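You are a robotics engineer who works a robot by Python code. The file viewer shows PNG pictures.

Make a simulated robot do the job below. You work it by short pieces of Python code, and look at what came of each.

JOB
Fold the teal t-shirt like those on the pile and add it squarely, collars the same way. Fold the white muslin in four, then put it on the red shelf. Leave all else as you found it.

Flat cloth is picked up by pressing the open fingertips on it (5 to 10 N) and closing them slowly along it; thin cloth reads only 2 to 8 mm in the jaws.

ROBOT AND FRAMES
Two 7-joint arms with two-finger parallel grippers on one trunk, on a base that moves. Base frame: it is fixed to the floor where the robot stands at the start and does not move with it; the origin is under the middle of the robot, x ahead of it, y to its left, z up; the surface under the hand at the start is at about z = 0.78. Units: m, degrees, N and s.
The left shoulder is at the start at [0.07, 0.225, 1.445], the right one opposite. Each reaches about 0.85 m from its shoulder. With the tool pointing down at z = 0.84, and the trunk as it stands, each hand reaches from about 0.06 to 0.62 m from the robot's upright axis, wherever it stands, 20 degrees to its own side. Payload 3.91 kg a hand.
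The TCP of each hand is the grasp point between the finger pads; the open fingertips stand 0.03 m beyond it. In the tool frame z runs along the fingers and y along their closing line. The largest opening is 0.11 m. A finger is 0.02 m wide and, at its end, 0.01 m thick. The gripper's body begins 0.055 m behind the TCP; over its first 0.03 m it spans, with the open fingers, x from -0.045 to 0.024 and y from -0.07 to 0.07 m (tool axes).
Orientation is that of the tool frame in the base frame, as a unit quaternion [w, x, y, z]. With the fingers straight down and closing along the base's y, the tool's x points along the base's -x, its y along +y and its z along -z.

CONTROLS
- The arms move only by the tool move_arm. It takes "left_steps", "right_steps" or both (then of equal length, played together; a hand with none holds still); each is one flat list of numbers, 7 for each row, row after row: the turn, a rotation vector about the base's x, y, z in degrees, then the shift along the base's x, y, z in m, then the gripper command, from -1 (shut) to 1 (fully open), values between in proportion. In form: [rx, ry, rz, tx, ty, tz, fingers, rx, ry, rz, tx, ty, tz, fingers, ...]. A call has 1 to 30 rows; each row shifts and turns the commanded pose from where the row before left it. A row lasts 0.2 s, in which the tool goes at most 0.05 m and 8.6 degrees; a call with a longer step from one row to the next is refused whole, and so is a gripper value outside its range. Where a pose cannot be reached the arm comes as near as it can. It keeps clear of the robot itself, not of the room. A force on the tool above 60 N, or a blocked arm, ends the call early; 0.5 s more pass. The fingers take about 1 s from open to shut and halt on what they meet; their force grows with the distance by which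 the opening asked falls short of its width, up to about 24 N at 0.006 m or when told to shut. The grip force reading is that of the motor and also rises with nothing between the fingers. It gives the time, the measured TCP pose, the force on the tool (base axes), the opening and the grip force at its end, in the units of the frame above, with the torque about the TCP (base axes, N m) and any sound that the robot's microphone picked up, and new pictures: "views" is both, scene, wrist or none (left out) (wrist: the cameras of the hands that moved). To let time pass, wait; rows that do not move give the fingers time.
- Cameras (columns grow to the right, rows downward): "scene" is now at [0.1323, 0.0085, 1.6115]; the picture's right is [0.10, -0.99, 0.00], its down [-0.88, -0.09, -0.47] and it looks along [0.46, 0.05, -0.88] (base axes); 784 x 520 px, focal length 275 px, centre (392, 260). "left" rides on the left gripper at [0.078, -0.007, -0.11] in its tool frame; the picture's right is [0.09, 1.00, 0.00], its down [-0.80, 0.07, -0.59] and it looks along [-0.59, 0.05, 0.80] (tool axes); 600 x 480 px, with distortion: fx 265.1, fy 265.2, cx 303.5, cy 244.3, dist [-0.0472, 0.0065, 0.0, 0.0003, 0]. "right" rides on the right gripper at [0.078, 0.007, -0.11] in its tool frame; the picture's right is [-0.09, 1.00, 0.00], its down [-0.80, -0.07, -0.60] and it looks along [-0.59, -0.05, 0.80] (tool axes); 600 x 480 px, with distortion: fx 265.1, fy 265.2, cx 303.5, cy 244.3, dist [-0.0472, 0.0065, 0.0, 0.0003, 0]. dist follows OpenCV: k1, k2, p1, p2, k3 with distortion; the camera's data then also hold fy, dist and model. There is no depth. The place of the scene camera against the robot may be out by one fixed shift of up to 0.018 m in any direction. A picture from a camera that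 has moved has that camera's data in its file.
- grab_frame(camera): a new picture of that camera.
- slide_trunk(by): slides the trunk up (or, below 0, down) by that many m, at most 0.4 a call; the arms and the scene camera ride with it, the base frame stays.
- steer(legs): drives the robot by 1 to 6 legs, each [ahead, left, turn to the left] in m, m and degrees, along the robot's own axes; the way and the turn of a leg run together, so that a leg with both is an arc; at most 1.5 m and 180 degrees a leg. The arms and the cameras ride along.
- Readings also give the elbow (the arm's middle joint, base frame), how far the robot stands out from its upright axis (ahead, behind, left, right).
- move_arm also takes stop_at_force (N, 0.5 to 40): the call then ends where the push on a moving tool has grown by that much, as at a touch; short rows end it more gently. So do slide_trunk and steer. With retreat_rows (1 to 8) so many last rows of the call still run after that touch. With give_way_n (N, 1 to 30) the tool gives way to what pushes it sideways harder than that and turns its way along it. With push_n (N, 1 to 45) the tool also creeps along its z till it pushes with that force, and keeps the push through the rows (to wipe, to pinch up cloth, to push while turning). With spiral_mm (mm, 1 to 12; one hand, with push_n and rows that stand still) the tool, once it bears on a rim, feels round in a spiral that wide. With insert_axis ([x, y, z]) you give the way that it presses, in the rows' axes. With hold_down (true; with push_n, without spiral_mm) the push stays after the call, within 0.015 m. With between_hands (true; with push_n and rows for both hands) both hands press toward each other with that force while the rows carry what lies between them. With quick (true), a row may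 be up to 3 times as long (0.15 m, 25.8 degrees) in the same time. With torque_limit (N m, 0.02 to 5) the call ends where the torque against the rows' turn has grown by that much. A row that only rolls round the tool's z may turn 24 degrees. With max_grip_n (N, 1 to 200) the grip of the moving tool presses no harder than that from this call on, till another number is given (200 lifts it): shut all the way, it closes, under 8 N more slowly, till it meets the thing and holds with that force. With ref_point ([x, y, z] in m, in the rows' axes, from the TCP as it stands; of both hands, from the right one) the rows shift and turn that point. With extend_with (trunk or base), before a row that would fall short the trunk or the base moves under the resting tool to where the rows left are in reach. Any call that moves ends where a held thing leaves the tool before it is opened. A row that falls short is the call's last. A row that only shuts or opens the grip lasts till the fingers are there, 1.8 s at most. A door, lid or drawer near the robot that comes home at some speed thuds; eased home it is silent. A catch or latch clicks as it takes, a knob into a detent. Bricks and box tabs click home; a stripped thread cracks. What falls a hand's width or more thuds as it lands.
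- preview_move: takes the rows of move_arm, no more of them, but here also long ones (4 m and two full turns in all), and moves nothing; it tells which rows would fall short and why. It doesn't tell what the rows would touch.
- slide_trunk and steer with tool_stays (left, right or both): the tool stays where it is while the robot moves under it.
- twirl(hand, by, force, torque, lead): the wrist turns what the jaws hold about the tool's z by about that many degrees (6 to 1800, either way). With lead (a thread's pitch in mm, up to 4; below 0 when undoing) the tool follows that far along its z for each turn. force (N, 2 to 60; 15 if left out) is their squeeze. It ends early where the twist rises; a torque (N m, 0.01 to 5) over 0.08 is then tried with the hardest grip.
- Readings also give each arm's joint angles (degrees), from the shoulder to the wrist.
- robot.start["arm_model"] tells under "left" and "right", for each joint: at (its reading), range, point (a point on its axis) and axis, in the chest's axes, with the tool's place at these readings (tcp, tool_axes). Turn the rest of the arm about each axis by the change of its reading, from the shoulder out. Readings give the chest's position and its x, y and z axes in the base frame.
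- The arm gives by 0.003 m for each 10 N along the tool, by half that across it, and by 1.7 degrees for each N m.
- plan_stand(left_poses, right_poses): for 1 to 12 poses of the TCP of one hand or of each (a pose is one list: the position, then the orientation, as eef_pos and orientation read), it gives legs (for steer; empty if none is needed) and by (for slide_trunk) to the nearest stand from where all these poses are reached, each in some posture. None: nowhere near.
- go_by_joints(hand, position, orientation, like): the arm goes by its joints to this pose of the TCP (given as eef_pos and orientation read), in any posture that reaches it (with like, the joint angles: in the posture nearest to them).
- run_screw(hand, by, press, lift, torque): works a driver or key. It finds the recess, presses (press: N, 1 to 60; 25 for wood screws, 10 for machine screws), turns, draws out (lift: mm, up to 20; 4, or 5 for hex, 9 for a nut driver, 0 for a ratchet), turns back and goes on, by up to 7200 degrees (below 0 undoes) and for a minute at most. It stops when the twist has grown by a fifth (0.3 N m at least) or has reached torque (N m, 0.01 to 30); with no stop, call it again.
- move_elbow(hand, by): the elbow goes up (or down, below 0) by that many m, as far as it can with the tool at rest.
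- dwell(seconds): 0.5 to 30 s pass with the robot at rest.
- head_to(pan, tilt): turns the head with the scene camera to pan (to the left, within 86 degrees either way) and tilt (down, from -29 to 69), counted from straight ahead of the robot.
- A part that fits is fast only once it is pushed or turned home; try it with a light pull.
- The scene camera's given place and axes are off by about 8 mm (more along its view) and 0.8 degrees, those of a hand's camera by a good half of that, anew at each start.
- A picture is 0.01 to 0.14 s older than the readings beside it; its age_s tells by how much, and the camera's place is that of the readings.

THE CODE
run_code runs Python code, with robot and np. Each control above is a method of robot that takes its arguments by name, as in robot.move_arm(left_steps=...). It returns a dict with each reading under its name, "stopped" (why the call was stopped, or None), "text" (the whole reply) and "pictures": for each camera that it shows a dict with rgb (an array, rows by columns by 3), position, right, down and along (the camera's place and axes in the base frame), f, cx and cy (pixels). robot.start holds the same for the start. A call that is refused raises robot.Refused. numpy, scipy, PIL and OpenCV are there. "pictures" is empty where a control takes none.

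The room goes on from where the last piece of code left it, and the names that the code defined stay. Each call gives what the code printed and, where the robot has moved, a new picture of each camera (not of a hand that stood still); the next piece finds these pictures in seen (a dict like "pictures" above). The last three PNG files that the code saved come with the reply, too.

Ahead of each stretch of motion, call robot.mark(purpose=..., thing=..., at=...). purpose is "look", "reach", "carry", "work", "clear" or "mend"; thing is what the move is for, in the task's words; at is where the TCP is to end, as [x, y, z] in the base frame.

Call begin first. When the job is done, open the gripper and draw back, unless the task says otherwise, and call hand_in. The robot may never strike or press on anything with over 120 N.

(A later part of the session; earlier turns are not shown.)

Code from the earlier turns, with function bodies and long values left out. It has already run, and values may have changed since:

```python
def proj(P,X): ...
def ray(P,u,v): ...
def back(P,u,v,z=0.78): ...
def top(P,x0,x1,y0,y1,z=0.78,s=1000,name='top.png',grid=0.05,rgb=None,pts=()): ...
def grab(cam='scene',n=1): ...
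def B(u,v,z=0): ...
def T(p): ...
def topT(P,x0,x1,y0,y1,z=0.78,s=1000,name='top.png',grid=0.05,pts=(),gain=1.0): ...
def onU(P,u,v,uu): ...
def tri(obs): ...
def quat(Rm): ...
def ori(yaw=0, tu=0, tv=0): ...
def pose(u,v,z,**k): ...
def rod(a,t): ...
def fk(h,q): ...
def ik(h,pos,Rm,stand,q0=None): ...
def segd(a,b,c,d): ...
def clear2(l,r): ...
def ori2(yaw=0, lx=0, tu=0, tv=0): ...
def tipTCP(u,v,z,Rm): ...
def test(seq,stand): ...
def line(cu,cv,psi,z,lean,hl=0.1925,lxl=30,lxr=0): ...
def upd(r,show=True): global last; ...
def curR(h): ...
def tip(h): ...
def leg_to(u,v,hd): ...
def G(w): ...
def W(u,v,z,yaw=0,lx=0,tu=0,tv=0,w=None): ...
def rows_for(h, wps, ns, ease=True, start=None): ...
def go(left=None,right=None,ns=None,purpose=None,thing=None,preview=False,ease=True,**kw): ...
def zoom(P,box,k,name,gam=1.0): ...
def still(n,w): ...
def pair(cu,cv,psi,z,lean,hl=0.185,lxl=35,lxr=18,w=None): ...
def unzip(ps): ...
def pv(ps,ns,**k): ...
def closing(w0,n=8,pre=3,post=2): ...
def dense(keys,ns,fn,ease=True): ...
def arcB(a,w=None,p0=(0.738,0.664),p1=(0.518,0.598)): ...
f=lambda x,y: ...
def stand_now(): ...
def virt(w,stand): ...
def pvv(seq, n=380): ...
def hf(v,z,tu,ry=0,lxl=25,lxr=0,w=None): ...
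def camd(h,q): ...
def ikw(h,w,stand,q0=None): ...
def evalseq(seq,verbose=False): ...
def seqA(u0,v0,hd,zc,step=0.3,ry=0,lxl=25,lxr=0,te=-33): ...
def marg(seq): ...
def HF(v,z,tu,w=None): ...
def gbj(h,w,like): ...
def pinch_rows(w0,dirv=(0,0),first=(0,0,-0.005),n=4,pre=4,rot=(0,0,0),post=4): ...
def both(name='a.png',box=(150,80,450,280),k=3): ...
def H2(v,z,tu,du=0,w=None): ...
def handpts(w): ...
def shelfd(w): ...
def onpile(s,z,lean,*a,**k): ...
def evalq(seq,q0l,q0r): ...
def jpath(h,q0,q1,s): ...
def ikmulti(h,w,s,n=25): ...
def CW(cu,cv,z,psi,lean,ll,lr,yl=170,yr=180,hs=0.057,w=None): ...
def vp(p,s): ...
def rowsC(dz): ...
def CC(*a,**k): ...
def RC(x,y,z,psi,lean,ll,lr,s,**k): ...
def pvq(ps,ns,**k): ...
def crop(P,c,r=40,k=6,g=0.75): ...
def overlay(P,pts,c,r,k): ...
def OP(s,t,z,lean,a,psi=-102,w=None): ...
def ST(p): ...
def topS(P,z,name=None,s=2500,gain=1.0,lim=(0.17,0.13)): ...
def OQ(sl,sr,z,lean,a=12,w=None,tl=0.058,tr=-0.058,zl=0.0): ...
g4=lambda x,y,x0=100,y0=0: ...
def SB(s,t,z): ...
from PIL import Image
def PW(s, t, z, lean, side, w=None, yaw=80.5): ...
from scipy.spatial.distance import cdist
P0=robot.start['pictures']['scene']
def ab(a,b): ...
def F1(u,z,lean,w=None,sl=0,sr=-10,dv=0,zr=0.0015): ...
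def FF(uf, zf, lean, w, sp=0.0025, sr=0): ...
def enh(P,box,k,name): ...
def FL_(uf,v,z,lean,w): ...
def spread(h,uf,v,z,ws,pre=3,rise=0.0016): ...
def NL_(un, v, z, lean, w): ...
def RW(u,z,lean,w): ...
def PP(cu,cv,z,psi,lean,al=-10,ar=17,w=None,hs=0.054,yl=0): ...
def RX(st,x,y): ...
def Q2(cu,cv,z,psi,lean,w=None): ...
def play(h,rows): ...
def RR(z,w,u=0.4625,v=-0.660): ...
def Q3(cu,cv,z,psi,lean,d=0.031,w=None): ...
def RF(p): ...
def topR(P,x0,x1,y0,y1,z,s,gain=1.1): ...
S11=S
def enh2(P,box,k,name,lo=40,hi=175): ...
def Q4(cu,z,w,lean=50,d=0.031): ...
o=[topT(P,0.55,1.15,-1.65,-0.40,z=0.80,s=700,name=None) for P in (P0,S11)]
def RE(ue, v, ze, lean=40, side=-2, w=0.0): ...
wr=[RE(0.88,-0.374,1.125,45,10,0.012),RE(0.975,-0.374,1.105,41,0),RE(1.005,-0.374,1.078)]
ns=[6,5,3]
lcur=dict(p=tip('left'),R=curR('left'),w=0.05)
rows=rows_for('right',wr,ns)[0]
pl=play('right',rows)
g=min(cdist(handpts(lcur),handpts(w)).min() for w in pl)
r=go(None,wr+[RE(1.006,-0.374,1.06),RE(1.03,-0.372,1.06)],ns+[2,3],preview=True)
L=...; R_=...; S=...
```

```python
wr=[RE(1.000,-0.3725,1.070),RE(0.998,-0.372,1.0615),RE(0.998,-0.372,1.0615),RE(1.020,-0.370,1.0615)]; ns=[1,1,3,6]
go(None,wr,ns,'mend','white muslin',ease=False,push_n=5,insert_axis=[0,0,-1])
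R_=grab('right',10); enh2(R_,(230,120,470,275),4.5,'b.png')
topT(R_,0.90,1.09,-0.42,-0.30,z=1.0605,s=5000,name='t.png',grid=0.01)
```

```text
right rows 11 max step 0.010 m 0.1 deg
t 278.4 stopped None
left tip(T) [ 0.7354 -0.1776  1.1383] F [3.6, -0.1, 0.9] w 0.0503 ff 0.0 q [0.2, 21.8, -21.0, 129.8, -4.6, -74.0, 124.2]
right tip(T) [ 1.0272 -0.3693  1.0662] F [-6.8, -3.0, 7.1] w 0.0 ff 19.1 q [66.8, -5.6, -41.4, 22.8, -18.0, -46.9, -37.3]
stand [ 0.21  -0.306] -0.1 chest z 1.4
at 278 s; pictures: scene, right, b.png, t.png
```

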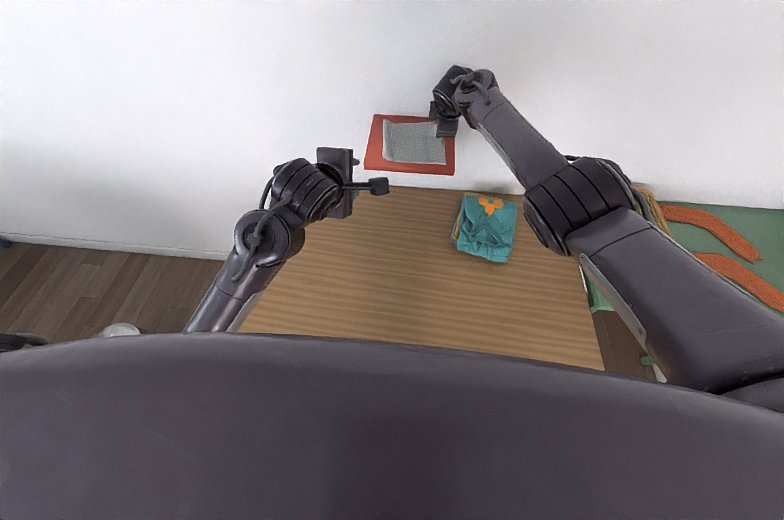

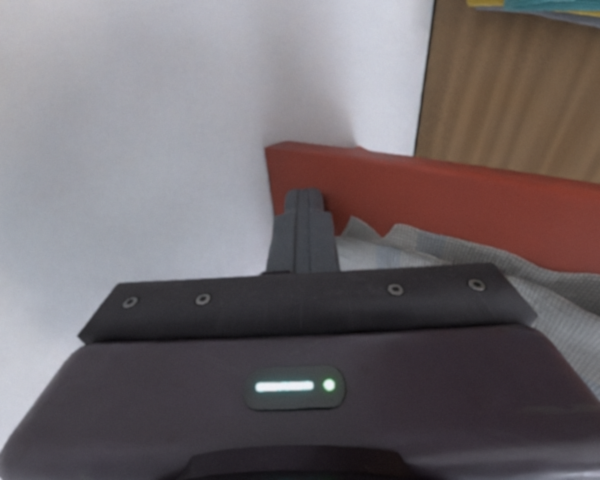

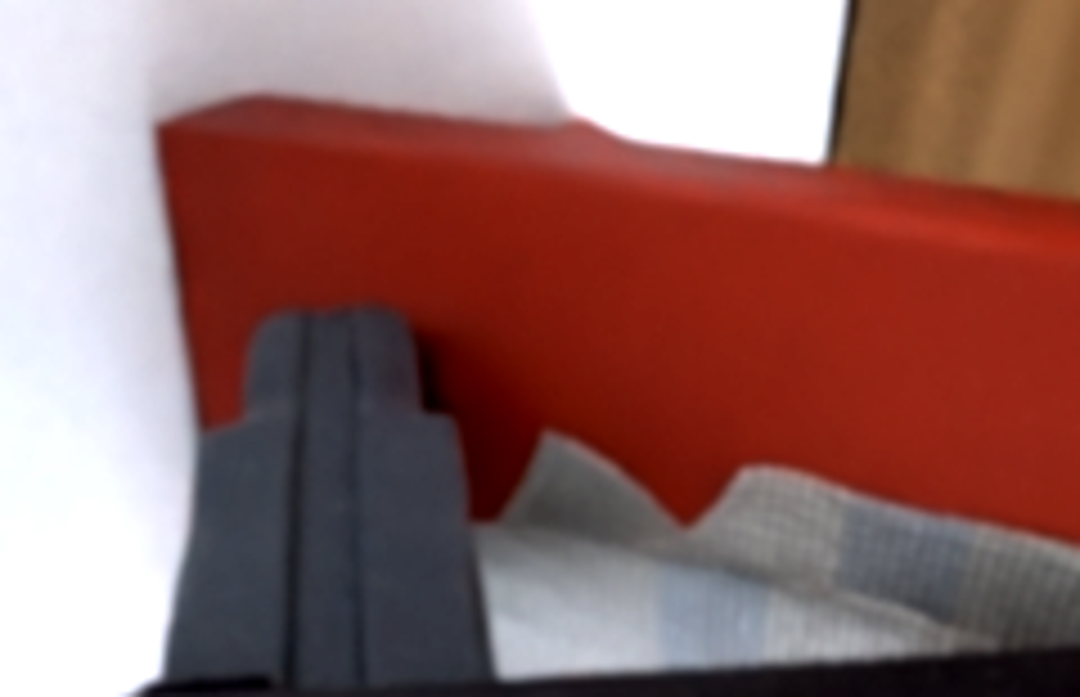

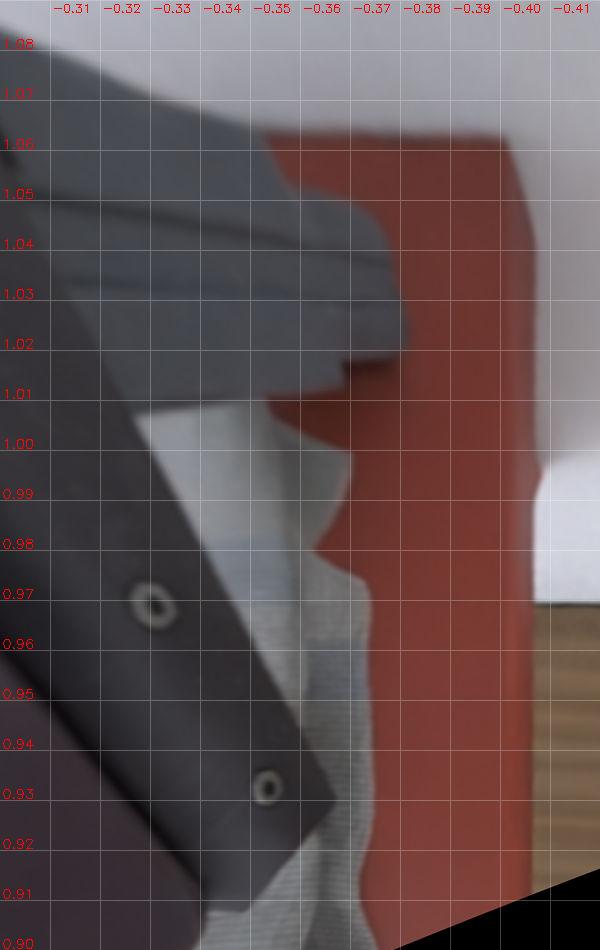

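```python
wr=[RE(1.015,-0.374,1.082),RE(0.965,-0.378,1.088),RE(0.952,-0.377,1.072),RE(0.955,-0.375,1.0622),RE(0.990,-0.372,1.0618)]; ns=[2,3,2,2,6]
print([round(shelfd(w),3) for w in wr],[round(handpts(w)[:,2].min(),3) for w in wr])
r=go(None,wr,ns,preview=True)
if 'every row' in r['text']:
    go(None,wr,ns,'mend','white muslin')
    R_=grab('right',10); enh2(R_,(230,120,470,275),4.5,'b.png')
    topT(R_,0.90,1.09,-0.42,-0.30,z=1.0605,s=5000,name='t.png',grid=0.01)
```

```text
[np.float64(0.027), np.float64(0.033), np.float64(0.017), np.float64(0.007), np.float64(0.007)] [np.float64(1.089), np.float64(1.095), np.float64(1.079), np.float64(1.069), np.float64(1.069)]
right rows 15 max step 0.021 m 0.2 deg
every row is in reach
right rows 15 max step 0.021 m 0.2 deg
t 281.7 stopped None
left tip(T) [ 0.7362 -0.1776  1.138 ] F [2.2, -0.2, 0.9] w 0.0503 ff 0.0 q [0.1, 22.0, -21.1, 130.1, -4.5, -74.0, 124.3]
right tip(T) [ 0.9991 -0.3723  1.0675] F [-1.3, 0.8, 2.7] w 0.0 ff 18.5 q [58.0, 2.8, -43.1, 44.9, -22.5, -55.4, -30.3]
stand [ 0.21  -0.306] -0.1 chest z 1.4
at 282 s; pictures: scene, right, b.png, t.png
```

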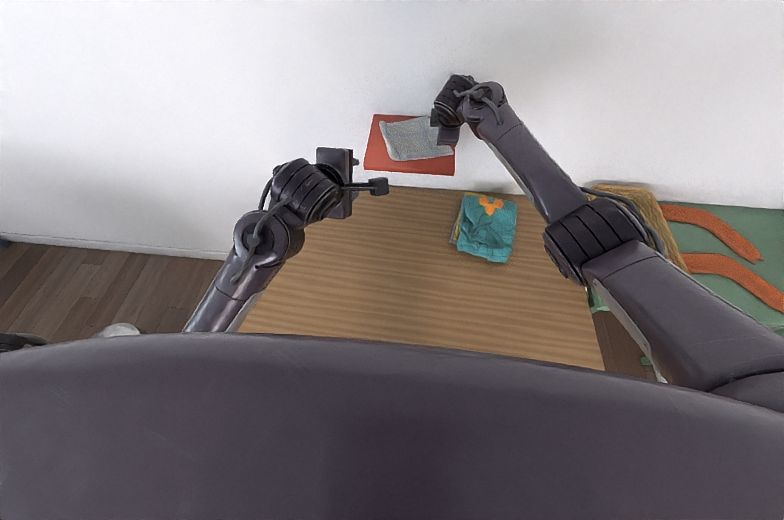

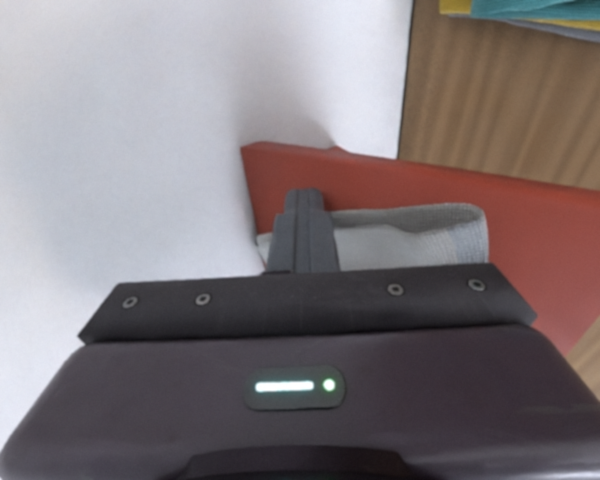

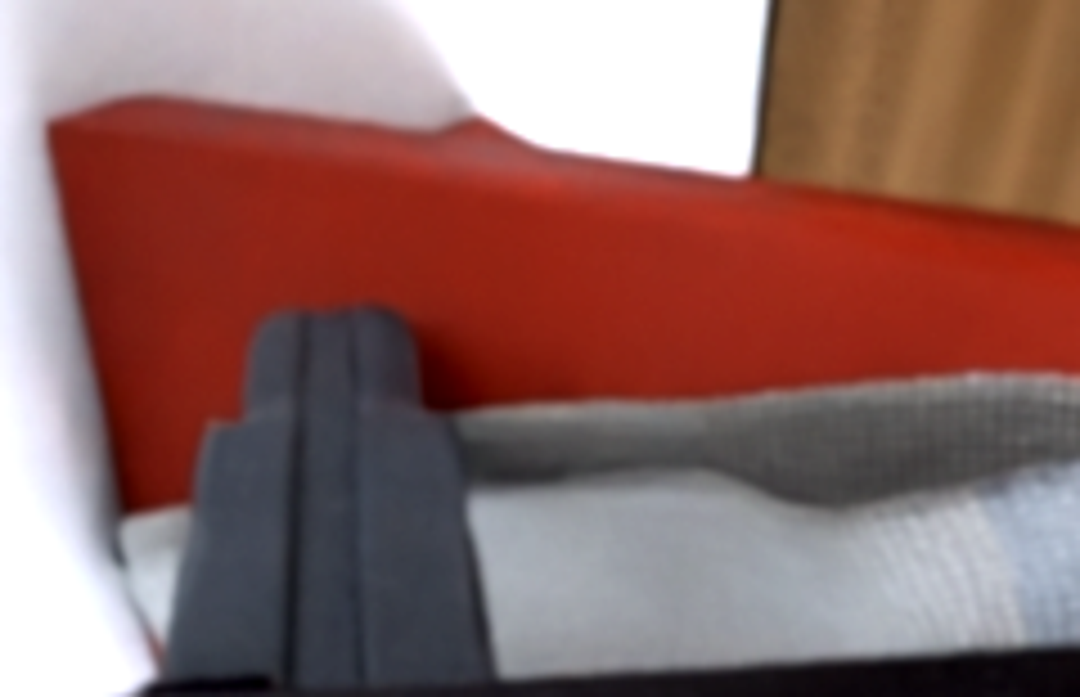

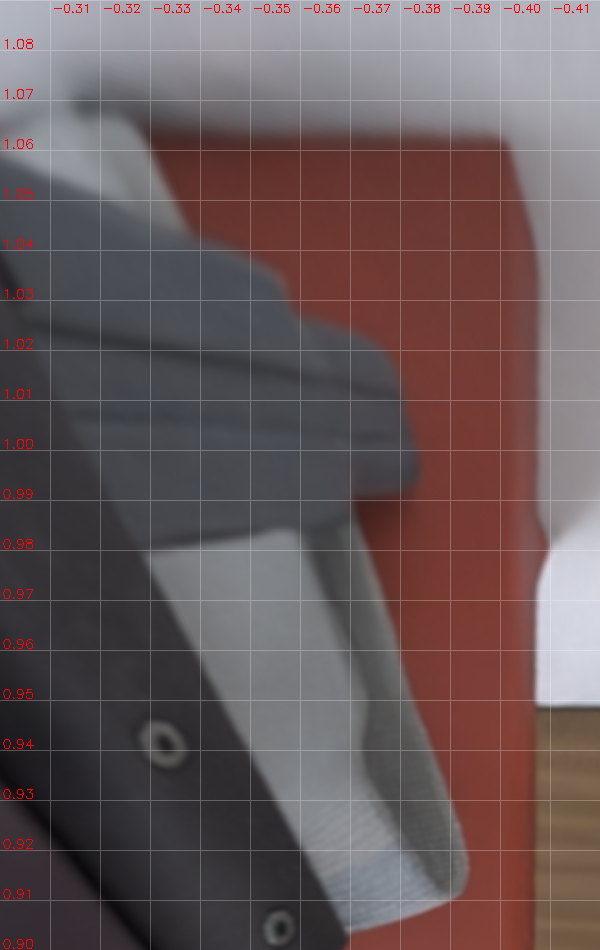

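```python
S=grab('scene',10); L=grab('left',6)
zoom(S,(355,100,475,185),9,'c.png')
Image.fromarray(np.hstack([topT(P,0.84,1.10,-0.43,-0.14,z=1.064,s=2600,name=None) for P in (L,S)])).save('t.png'); enh2(R_,(230,200,300,280),10,'b.png')
```

```text
at 282 s; pictures: c.png, t.png, b.png
```

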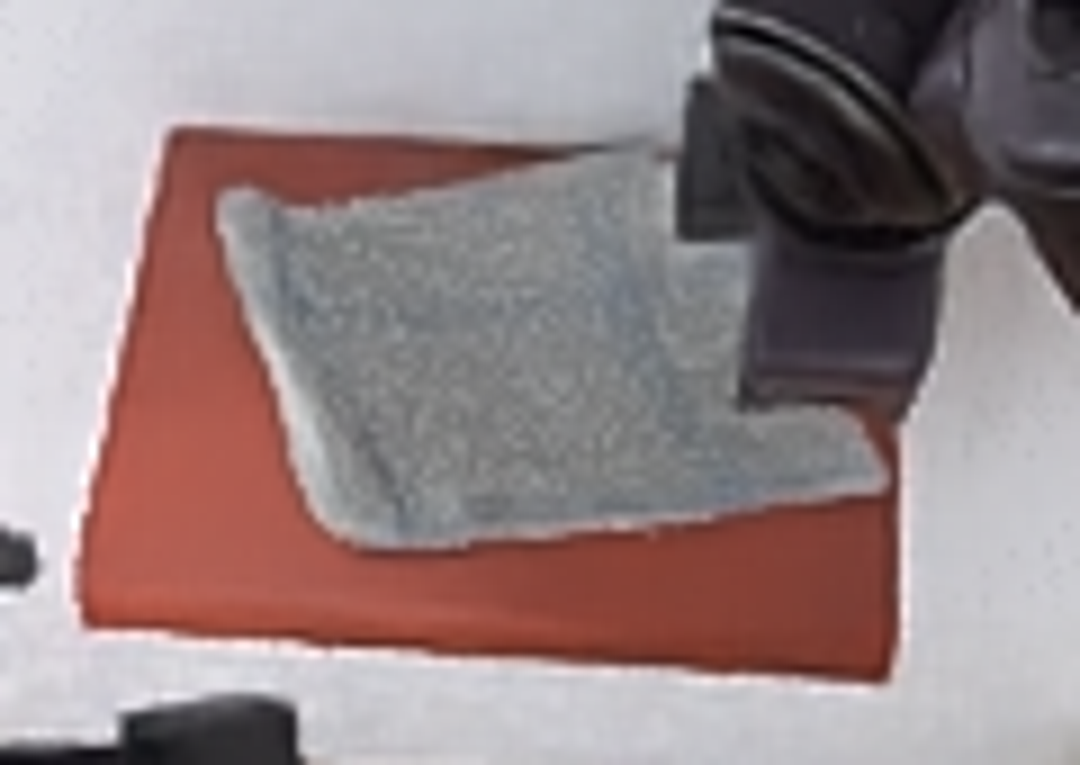

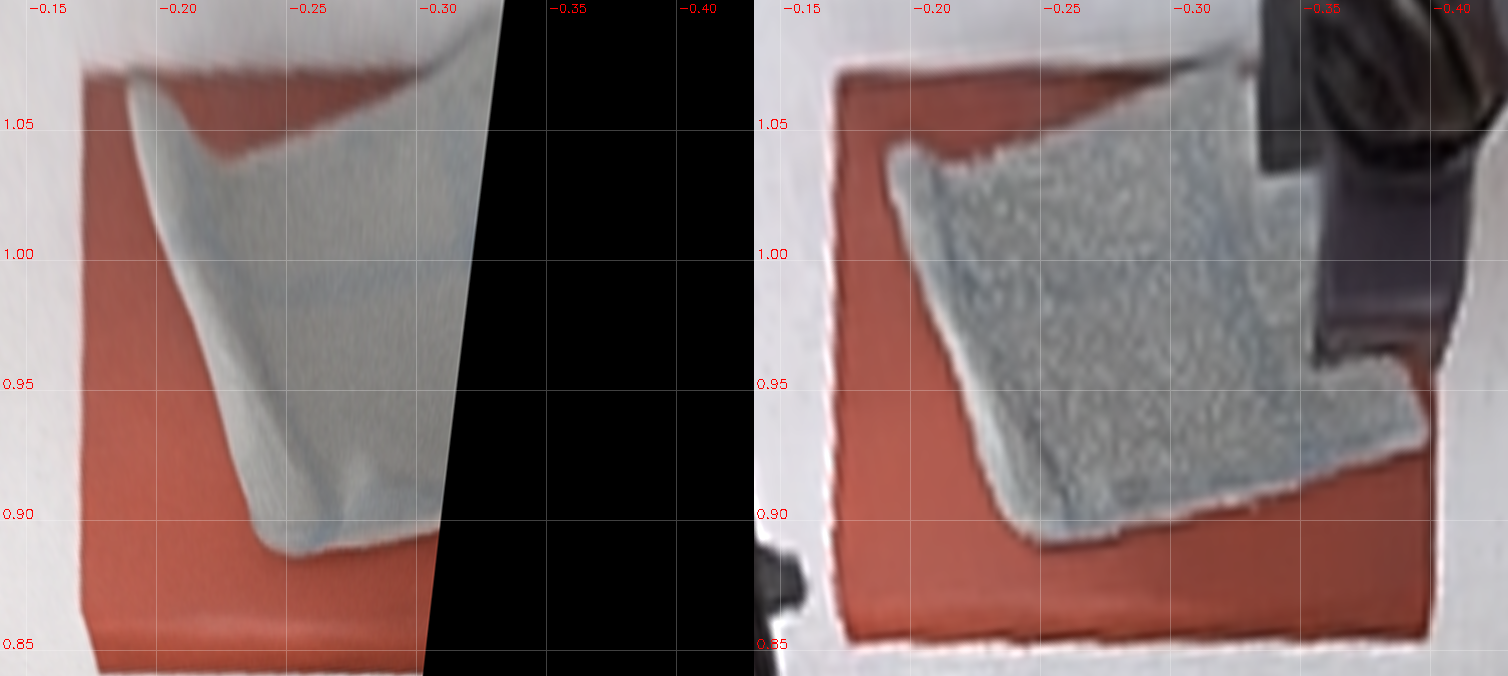

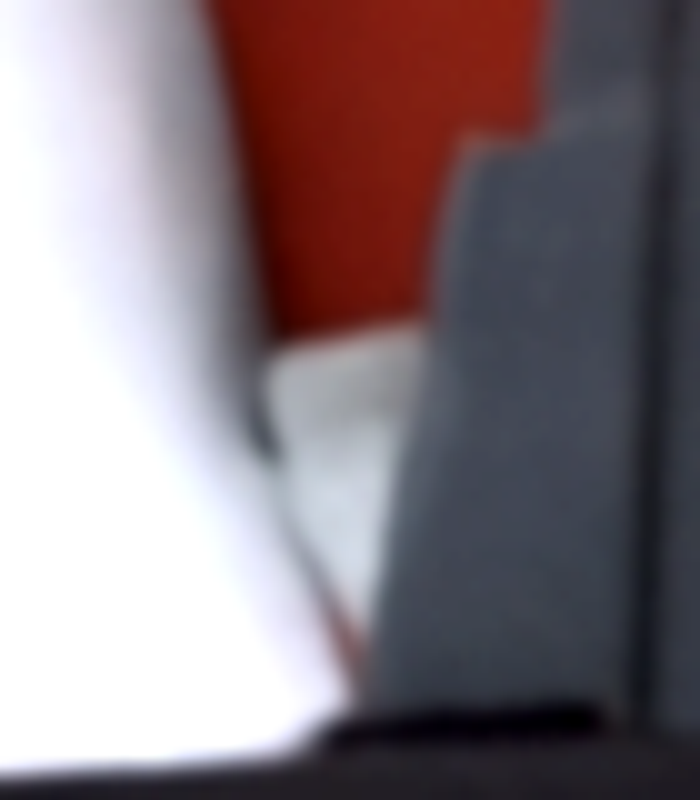

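```python
p0=tip('right'); R0=curR('right')
wr=[dict(p=p0,R=R0,w=0),dict(p=p0+[-0.031,0.0,0],R=R0,w=0),dict(p=p0+[-0.031,0.0,0],R=R0,w=0)]; ns=[1,7,1]
go(None,wr,ns,'mend','white muslin',ease=False,push_n=4,insert_axis=[0,0,-1])
S=grab('scene',10); L=grab('left',6); R_=grab('right',10)
enh2(R_,(200,120,500,275),3.6,'b.png'); zoom(S,(355,100,475,185),9,'c.png')
Image.fromarray(np.hstack([topT(P,0.84,1.10,-0.43,-0.14,z=1.062,s=2200,name=None) for P in (L,R_,S)])).save('t.png')
```

```text
right rows 9 max step 0.007 m 0.0 deg
t 283.7 stopped None
left tip(T) [ 0.7361 -0.1777  1.138 ] F [2.3, -0.1, 0.9] w 0.0503 ff 0.1 q [0.1, 22.0, -21.1, 130.2, -4.5, -74.0, 124.3]
right tip(T) [ 0.969  -0.3729  1.0675] F [1.3, 0.8, 5.0] w 0.0 ff 18.7 q [52.2, 7.2, -42.7, 57.8, -24.4, -60.7, -27.1]
stand [ 0.21  -0.306] -0.1 chest z 1.4
at 284 s; pictures: scene, right, b.png, c.png, t.png
```

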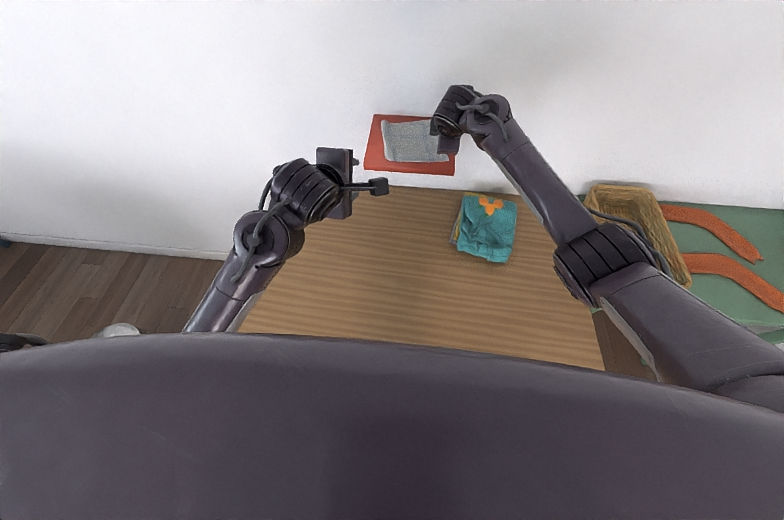

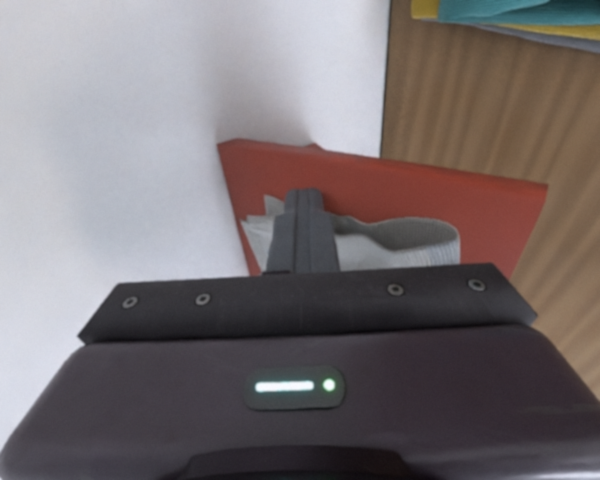

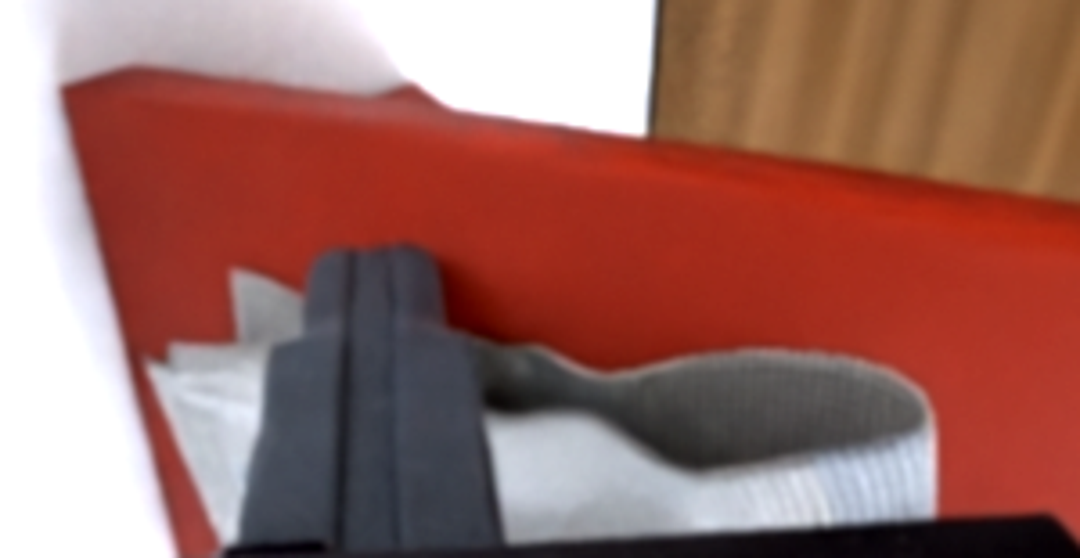

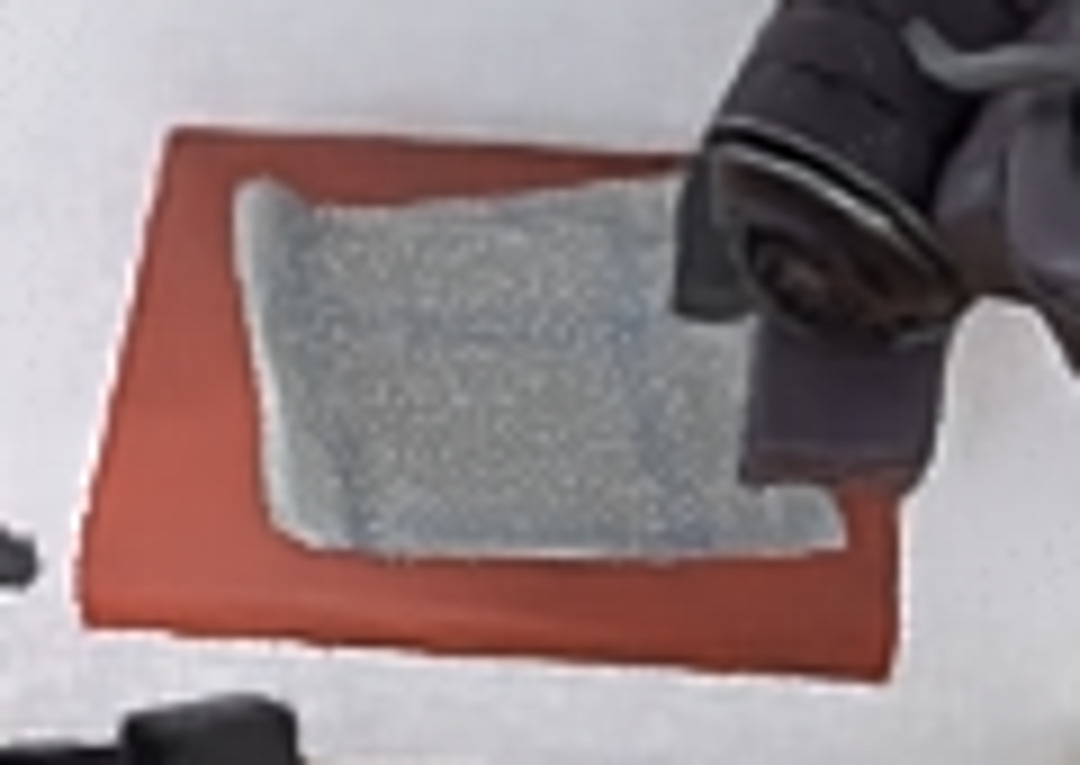

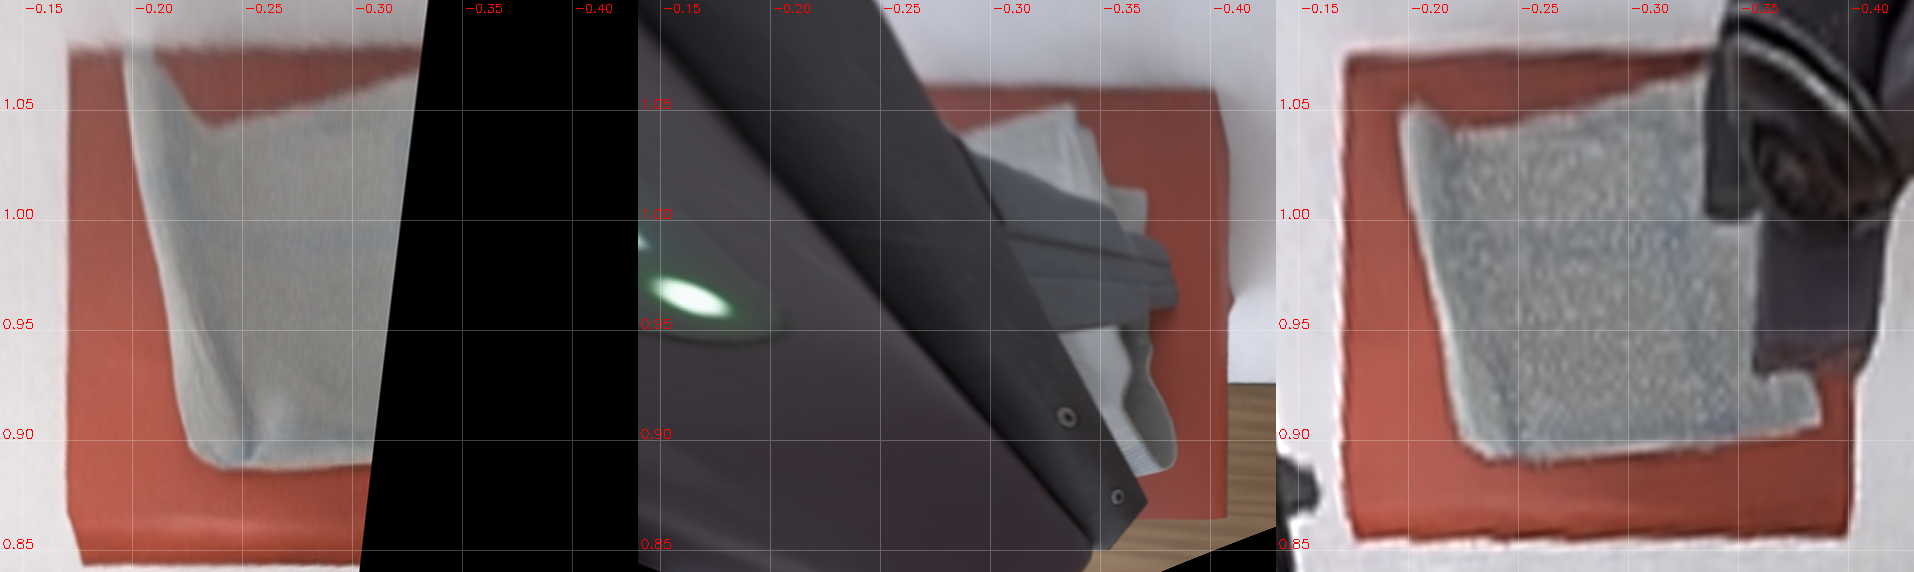

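```python
p0=tip('right'); R0=curR('right')
wr=[dict(p=p0+[0.011,0.001,0],R=R0,w=0),dict(p=p0+[0.011,0.001,0],R=R0,w=0)]; ns=[4,1]
go(None,wr,ns,'mend','white muslin',ease=False,push_n=4,insert_axis=[0,0,-1])
S=grab('scene',10); L=grab('left',6); R_=grab('right',10)
enh2(R_,(200,120,500,275),3.6,'b.png')
Image.fromarray(np.hstack([topT(P,0.84,1.10,-0.43,-0.14,z=1.062,s=2200,name=None) for P in (L,R_,S)])).save('t.png')
```

```text
right rows 5 max step 0.005 m 0.0 deg
t 284.9 stopped None
left tip(T) [ 0.736  -0.1777  1.1381] F [2.2, -0.2, 0.9] w 0.0503 ff 0.1 q [0.1, 22.0, -21.1, 130.1, -4.5, -74.0, 124.3]
right tip(T) [ 0.9783 -0.3719  1.0675] F [-1.3, 1.2, 3.4] w 0.0 ff 18.7 q [53.9, 5.9, -43.1, 54.1, -23.7, -59.1, -28.0]
stand [ 0.21  -0.306] -0.1 chest z 1.4
at 285 s; pictures: scene, right, b.png, t.png
```

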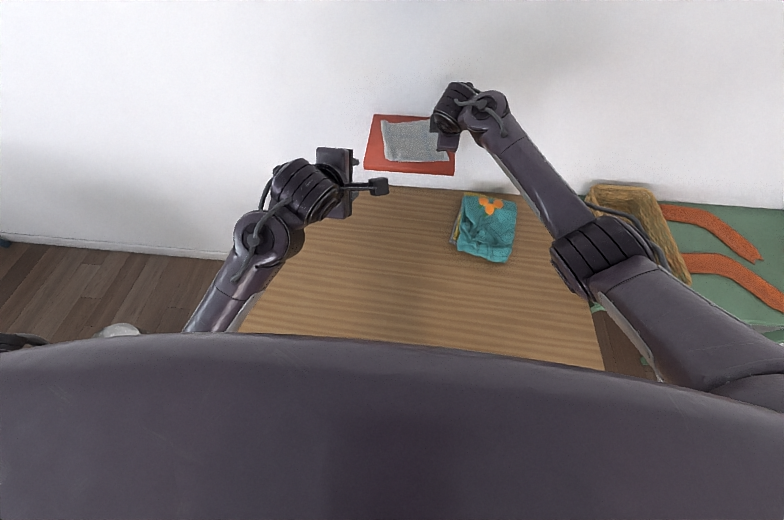

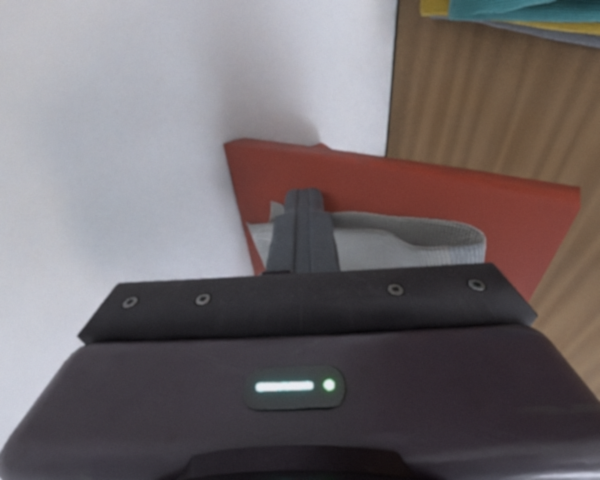

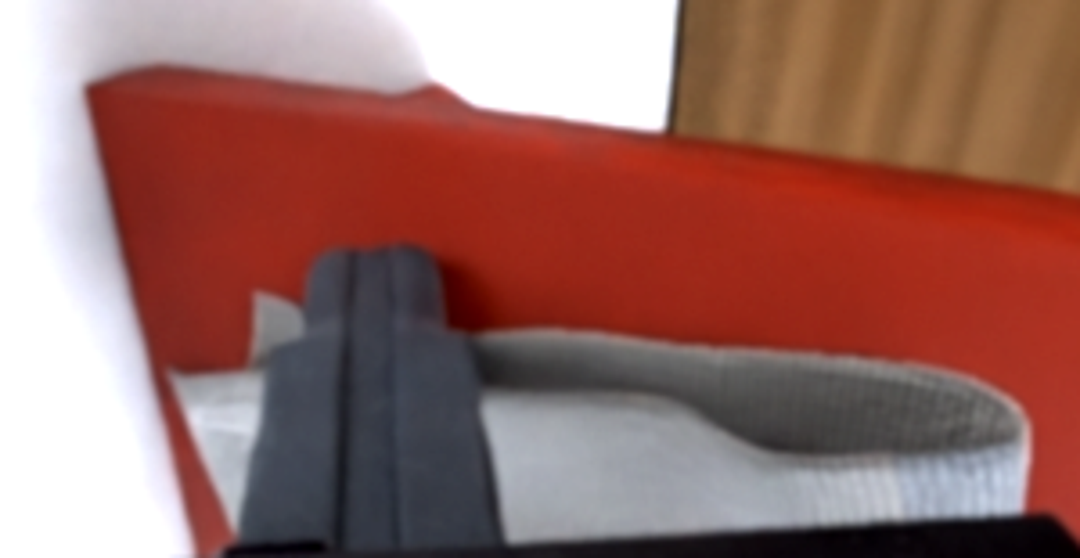

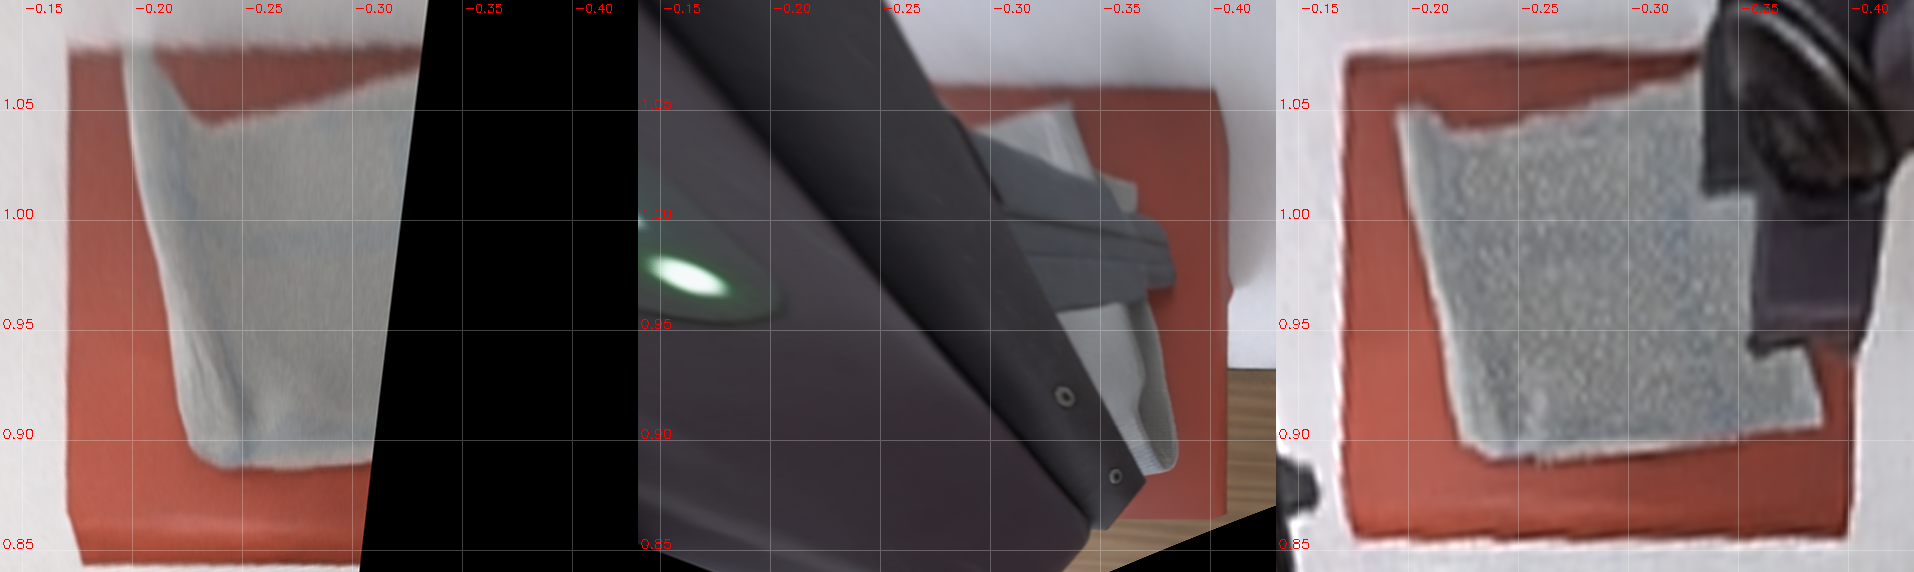

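```python
p0=tip('right'); R0=curR('right')
go(None,[dict(p=p0+[0.0,-0.004,0.012],R=R0,w=0),dict(p=p0+[0.022,-0.008,0.032],R=R0,w=0)],[2,3],'clear','white muslin')
S=grab('scene',10); L=grab('left',6); R_=grab('right',10)
enh2(R_,(230,120,530,275),3.6,'b.png')
topT(R_,0.87,1.09,-0.42,-0.29,z=1.0605,s=4500,name='t.png',grid=0.01)
```

```text
right rows 5 max step 0.014 m 0.0 deg
t 286.5 stopped None
left tip(T) [ 0.736  -0.178   1.1381] F [2.3, -0.5, 0.9] w 0.0503 ff 0.0 q [0.0, 22.1, -21.1, 130.3, -4.5, -74.1, 124.3]
right tip(T) [ 1.0008 -0.3805  1.0975] F [0.0, 1.8, -0.6] w 0.0 ff 19.0 q [58.7, 4.1, -40.0, 48.6, -26.0, -58.9, -29.9]
stand [ 0.21  -0.306] -0.1 chest z 1.4
at 287 s; pictures: scene, right, b.png, t.png
```

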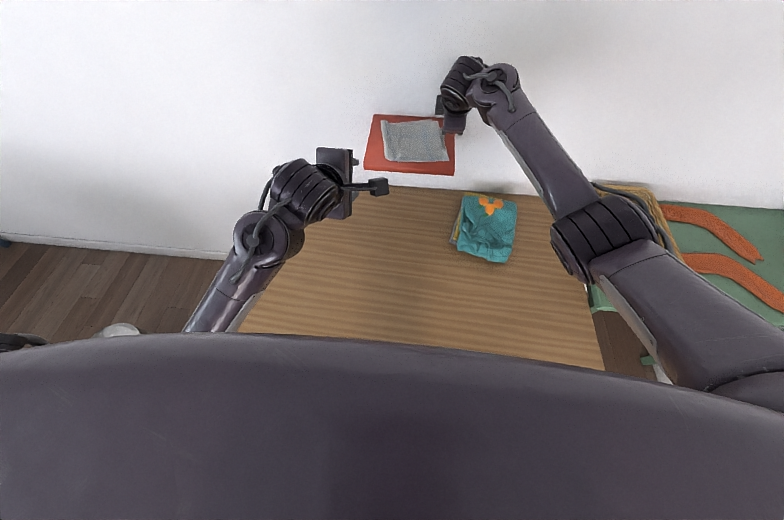

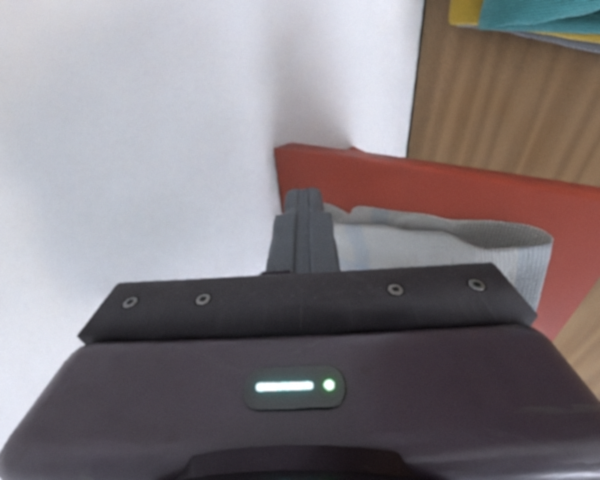

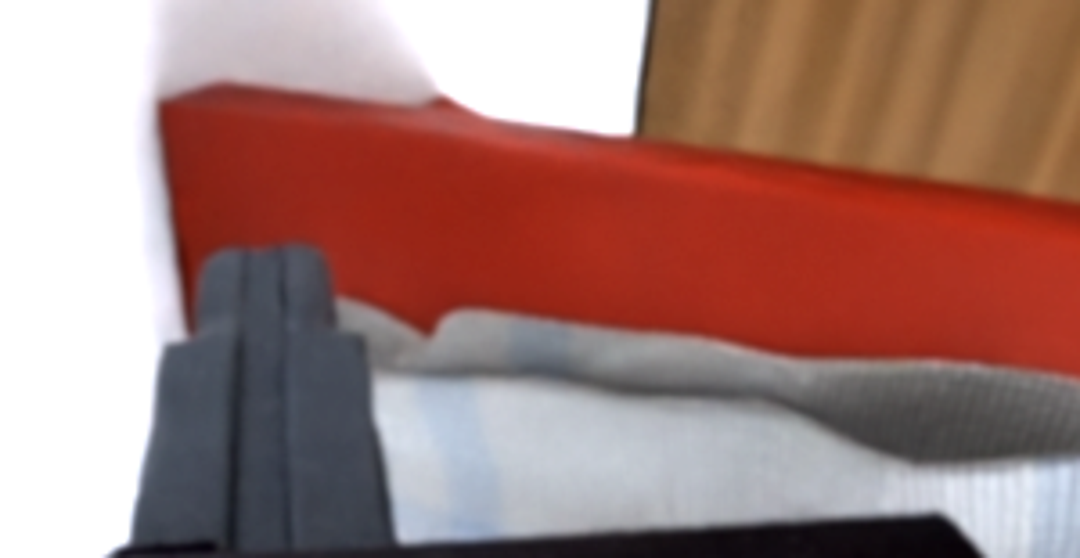

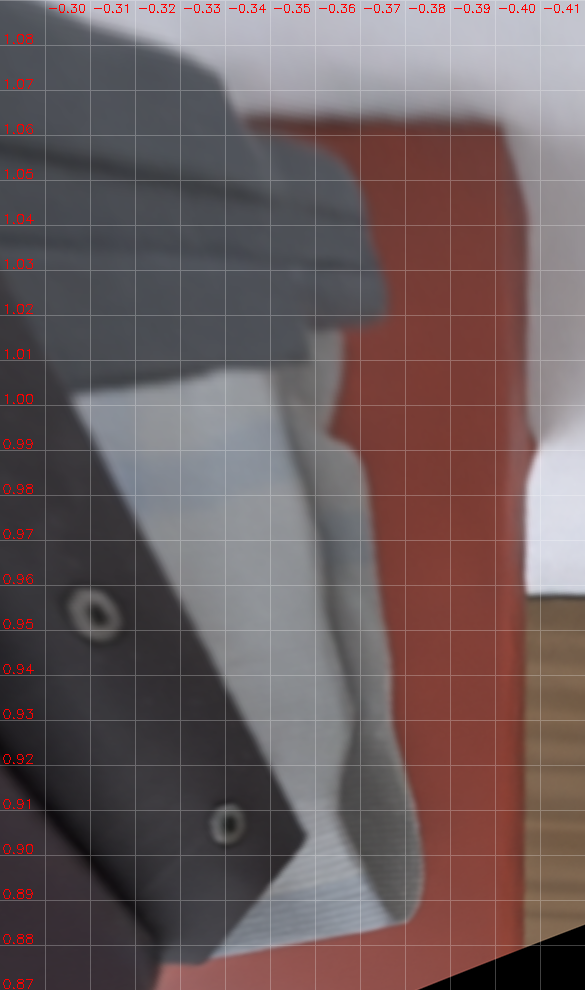

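```python
go(None,[RE(1.003,-0.369,1.073),RE(1.004,-0.367,1.062),RE(1.004,-0.367,1.062),RE(1.014,-0.366,1.062)],[2,2,1,4],'mend','white muslin',ease=False,push_n=4,insert_axis=[0,0,-1])
p0=tip('right'); R0=curR('right')
go(None,[dict(p=p0+[0.0,-0.004,0.014],R=R0,w=0),dict(p=p0+[-0.03,-0.012,0.05],R=R0,w=0)],[2,3],'clear','white muslin')
S=grab('scene',10); R_=grab('right',10)
enh2(R_,(200,100,500,275),3.6,'b.png')
topT(R_,0.87,1.09,-0.42,-0.29,z=1.0605,s=4500,name='t.png',grid=0.01)
```

```text
right rows 9 max step 0.014 m 0.2 deg
t 288.7 stopped None
left tip(T) [ 0.7357 -0.1771  1.1381] F [2.3, 0.4, 1.7] w 0.0503 ff 0.1 q [0.1, 22.0, -21.1, 130.1, -4.5, -74.0, 124.3]
right tip(T) [ 1.0233 -0.3638  1.0674] F [-2.0, -1.6, 4.8] w 0.0 ff 18.6 q [64.8, -3.8, -43.2, 28.3, -18.9, -48.7, -34.3]
stand [ 0.21  -0.306] -0.1 chest z 1.4
right rows 5 max step 0.023 m 0.0 deg
t 290.1 stopped None
left tip(T) [ 0.736  -0.178   1.1381] F [1.8, 0.1, 1.1] w 0.0503 ff 0.2 q [0.0, 22.0, -21.1, 130.3, -4.5, -74.1, 124.3]
right tip(T) [ 0.9921 -0.3779  1.1144] F [-0.4, -0.7, -0.7] w 0.0 ff 18.6 q [58.2, 4.6, -38.3, 52.6, -29.0, -62.5, -28.0]
stand [ 0.21  -0.306] -0.1 chest z 1.4
at 290 s; pictures: scene, right, b.png, t.png
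```

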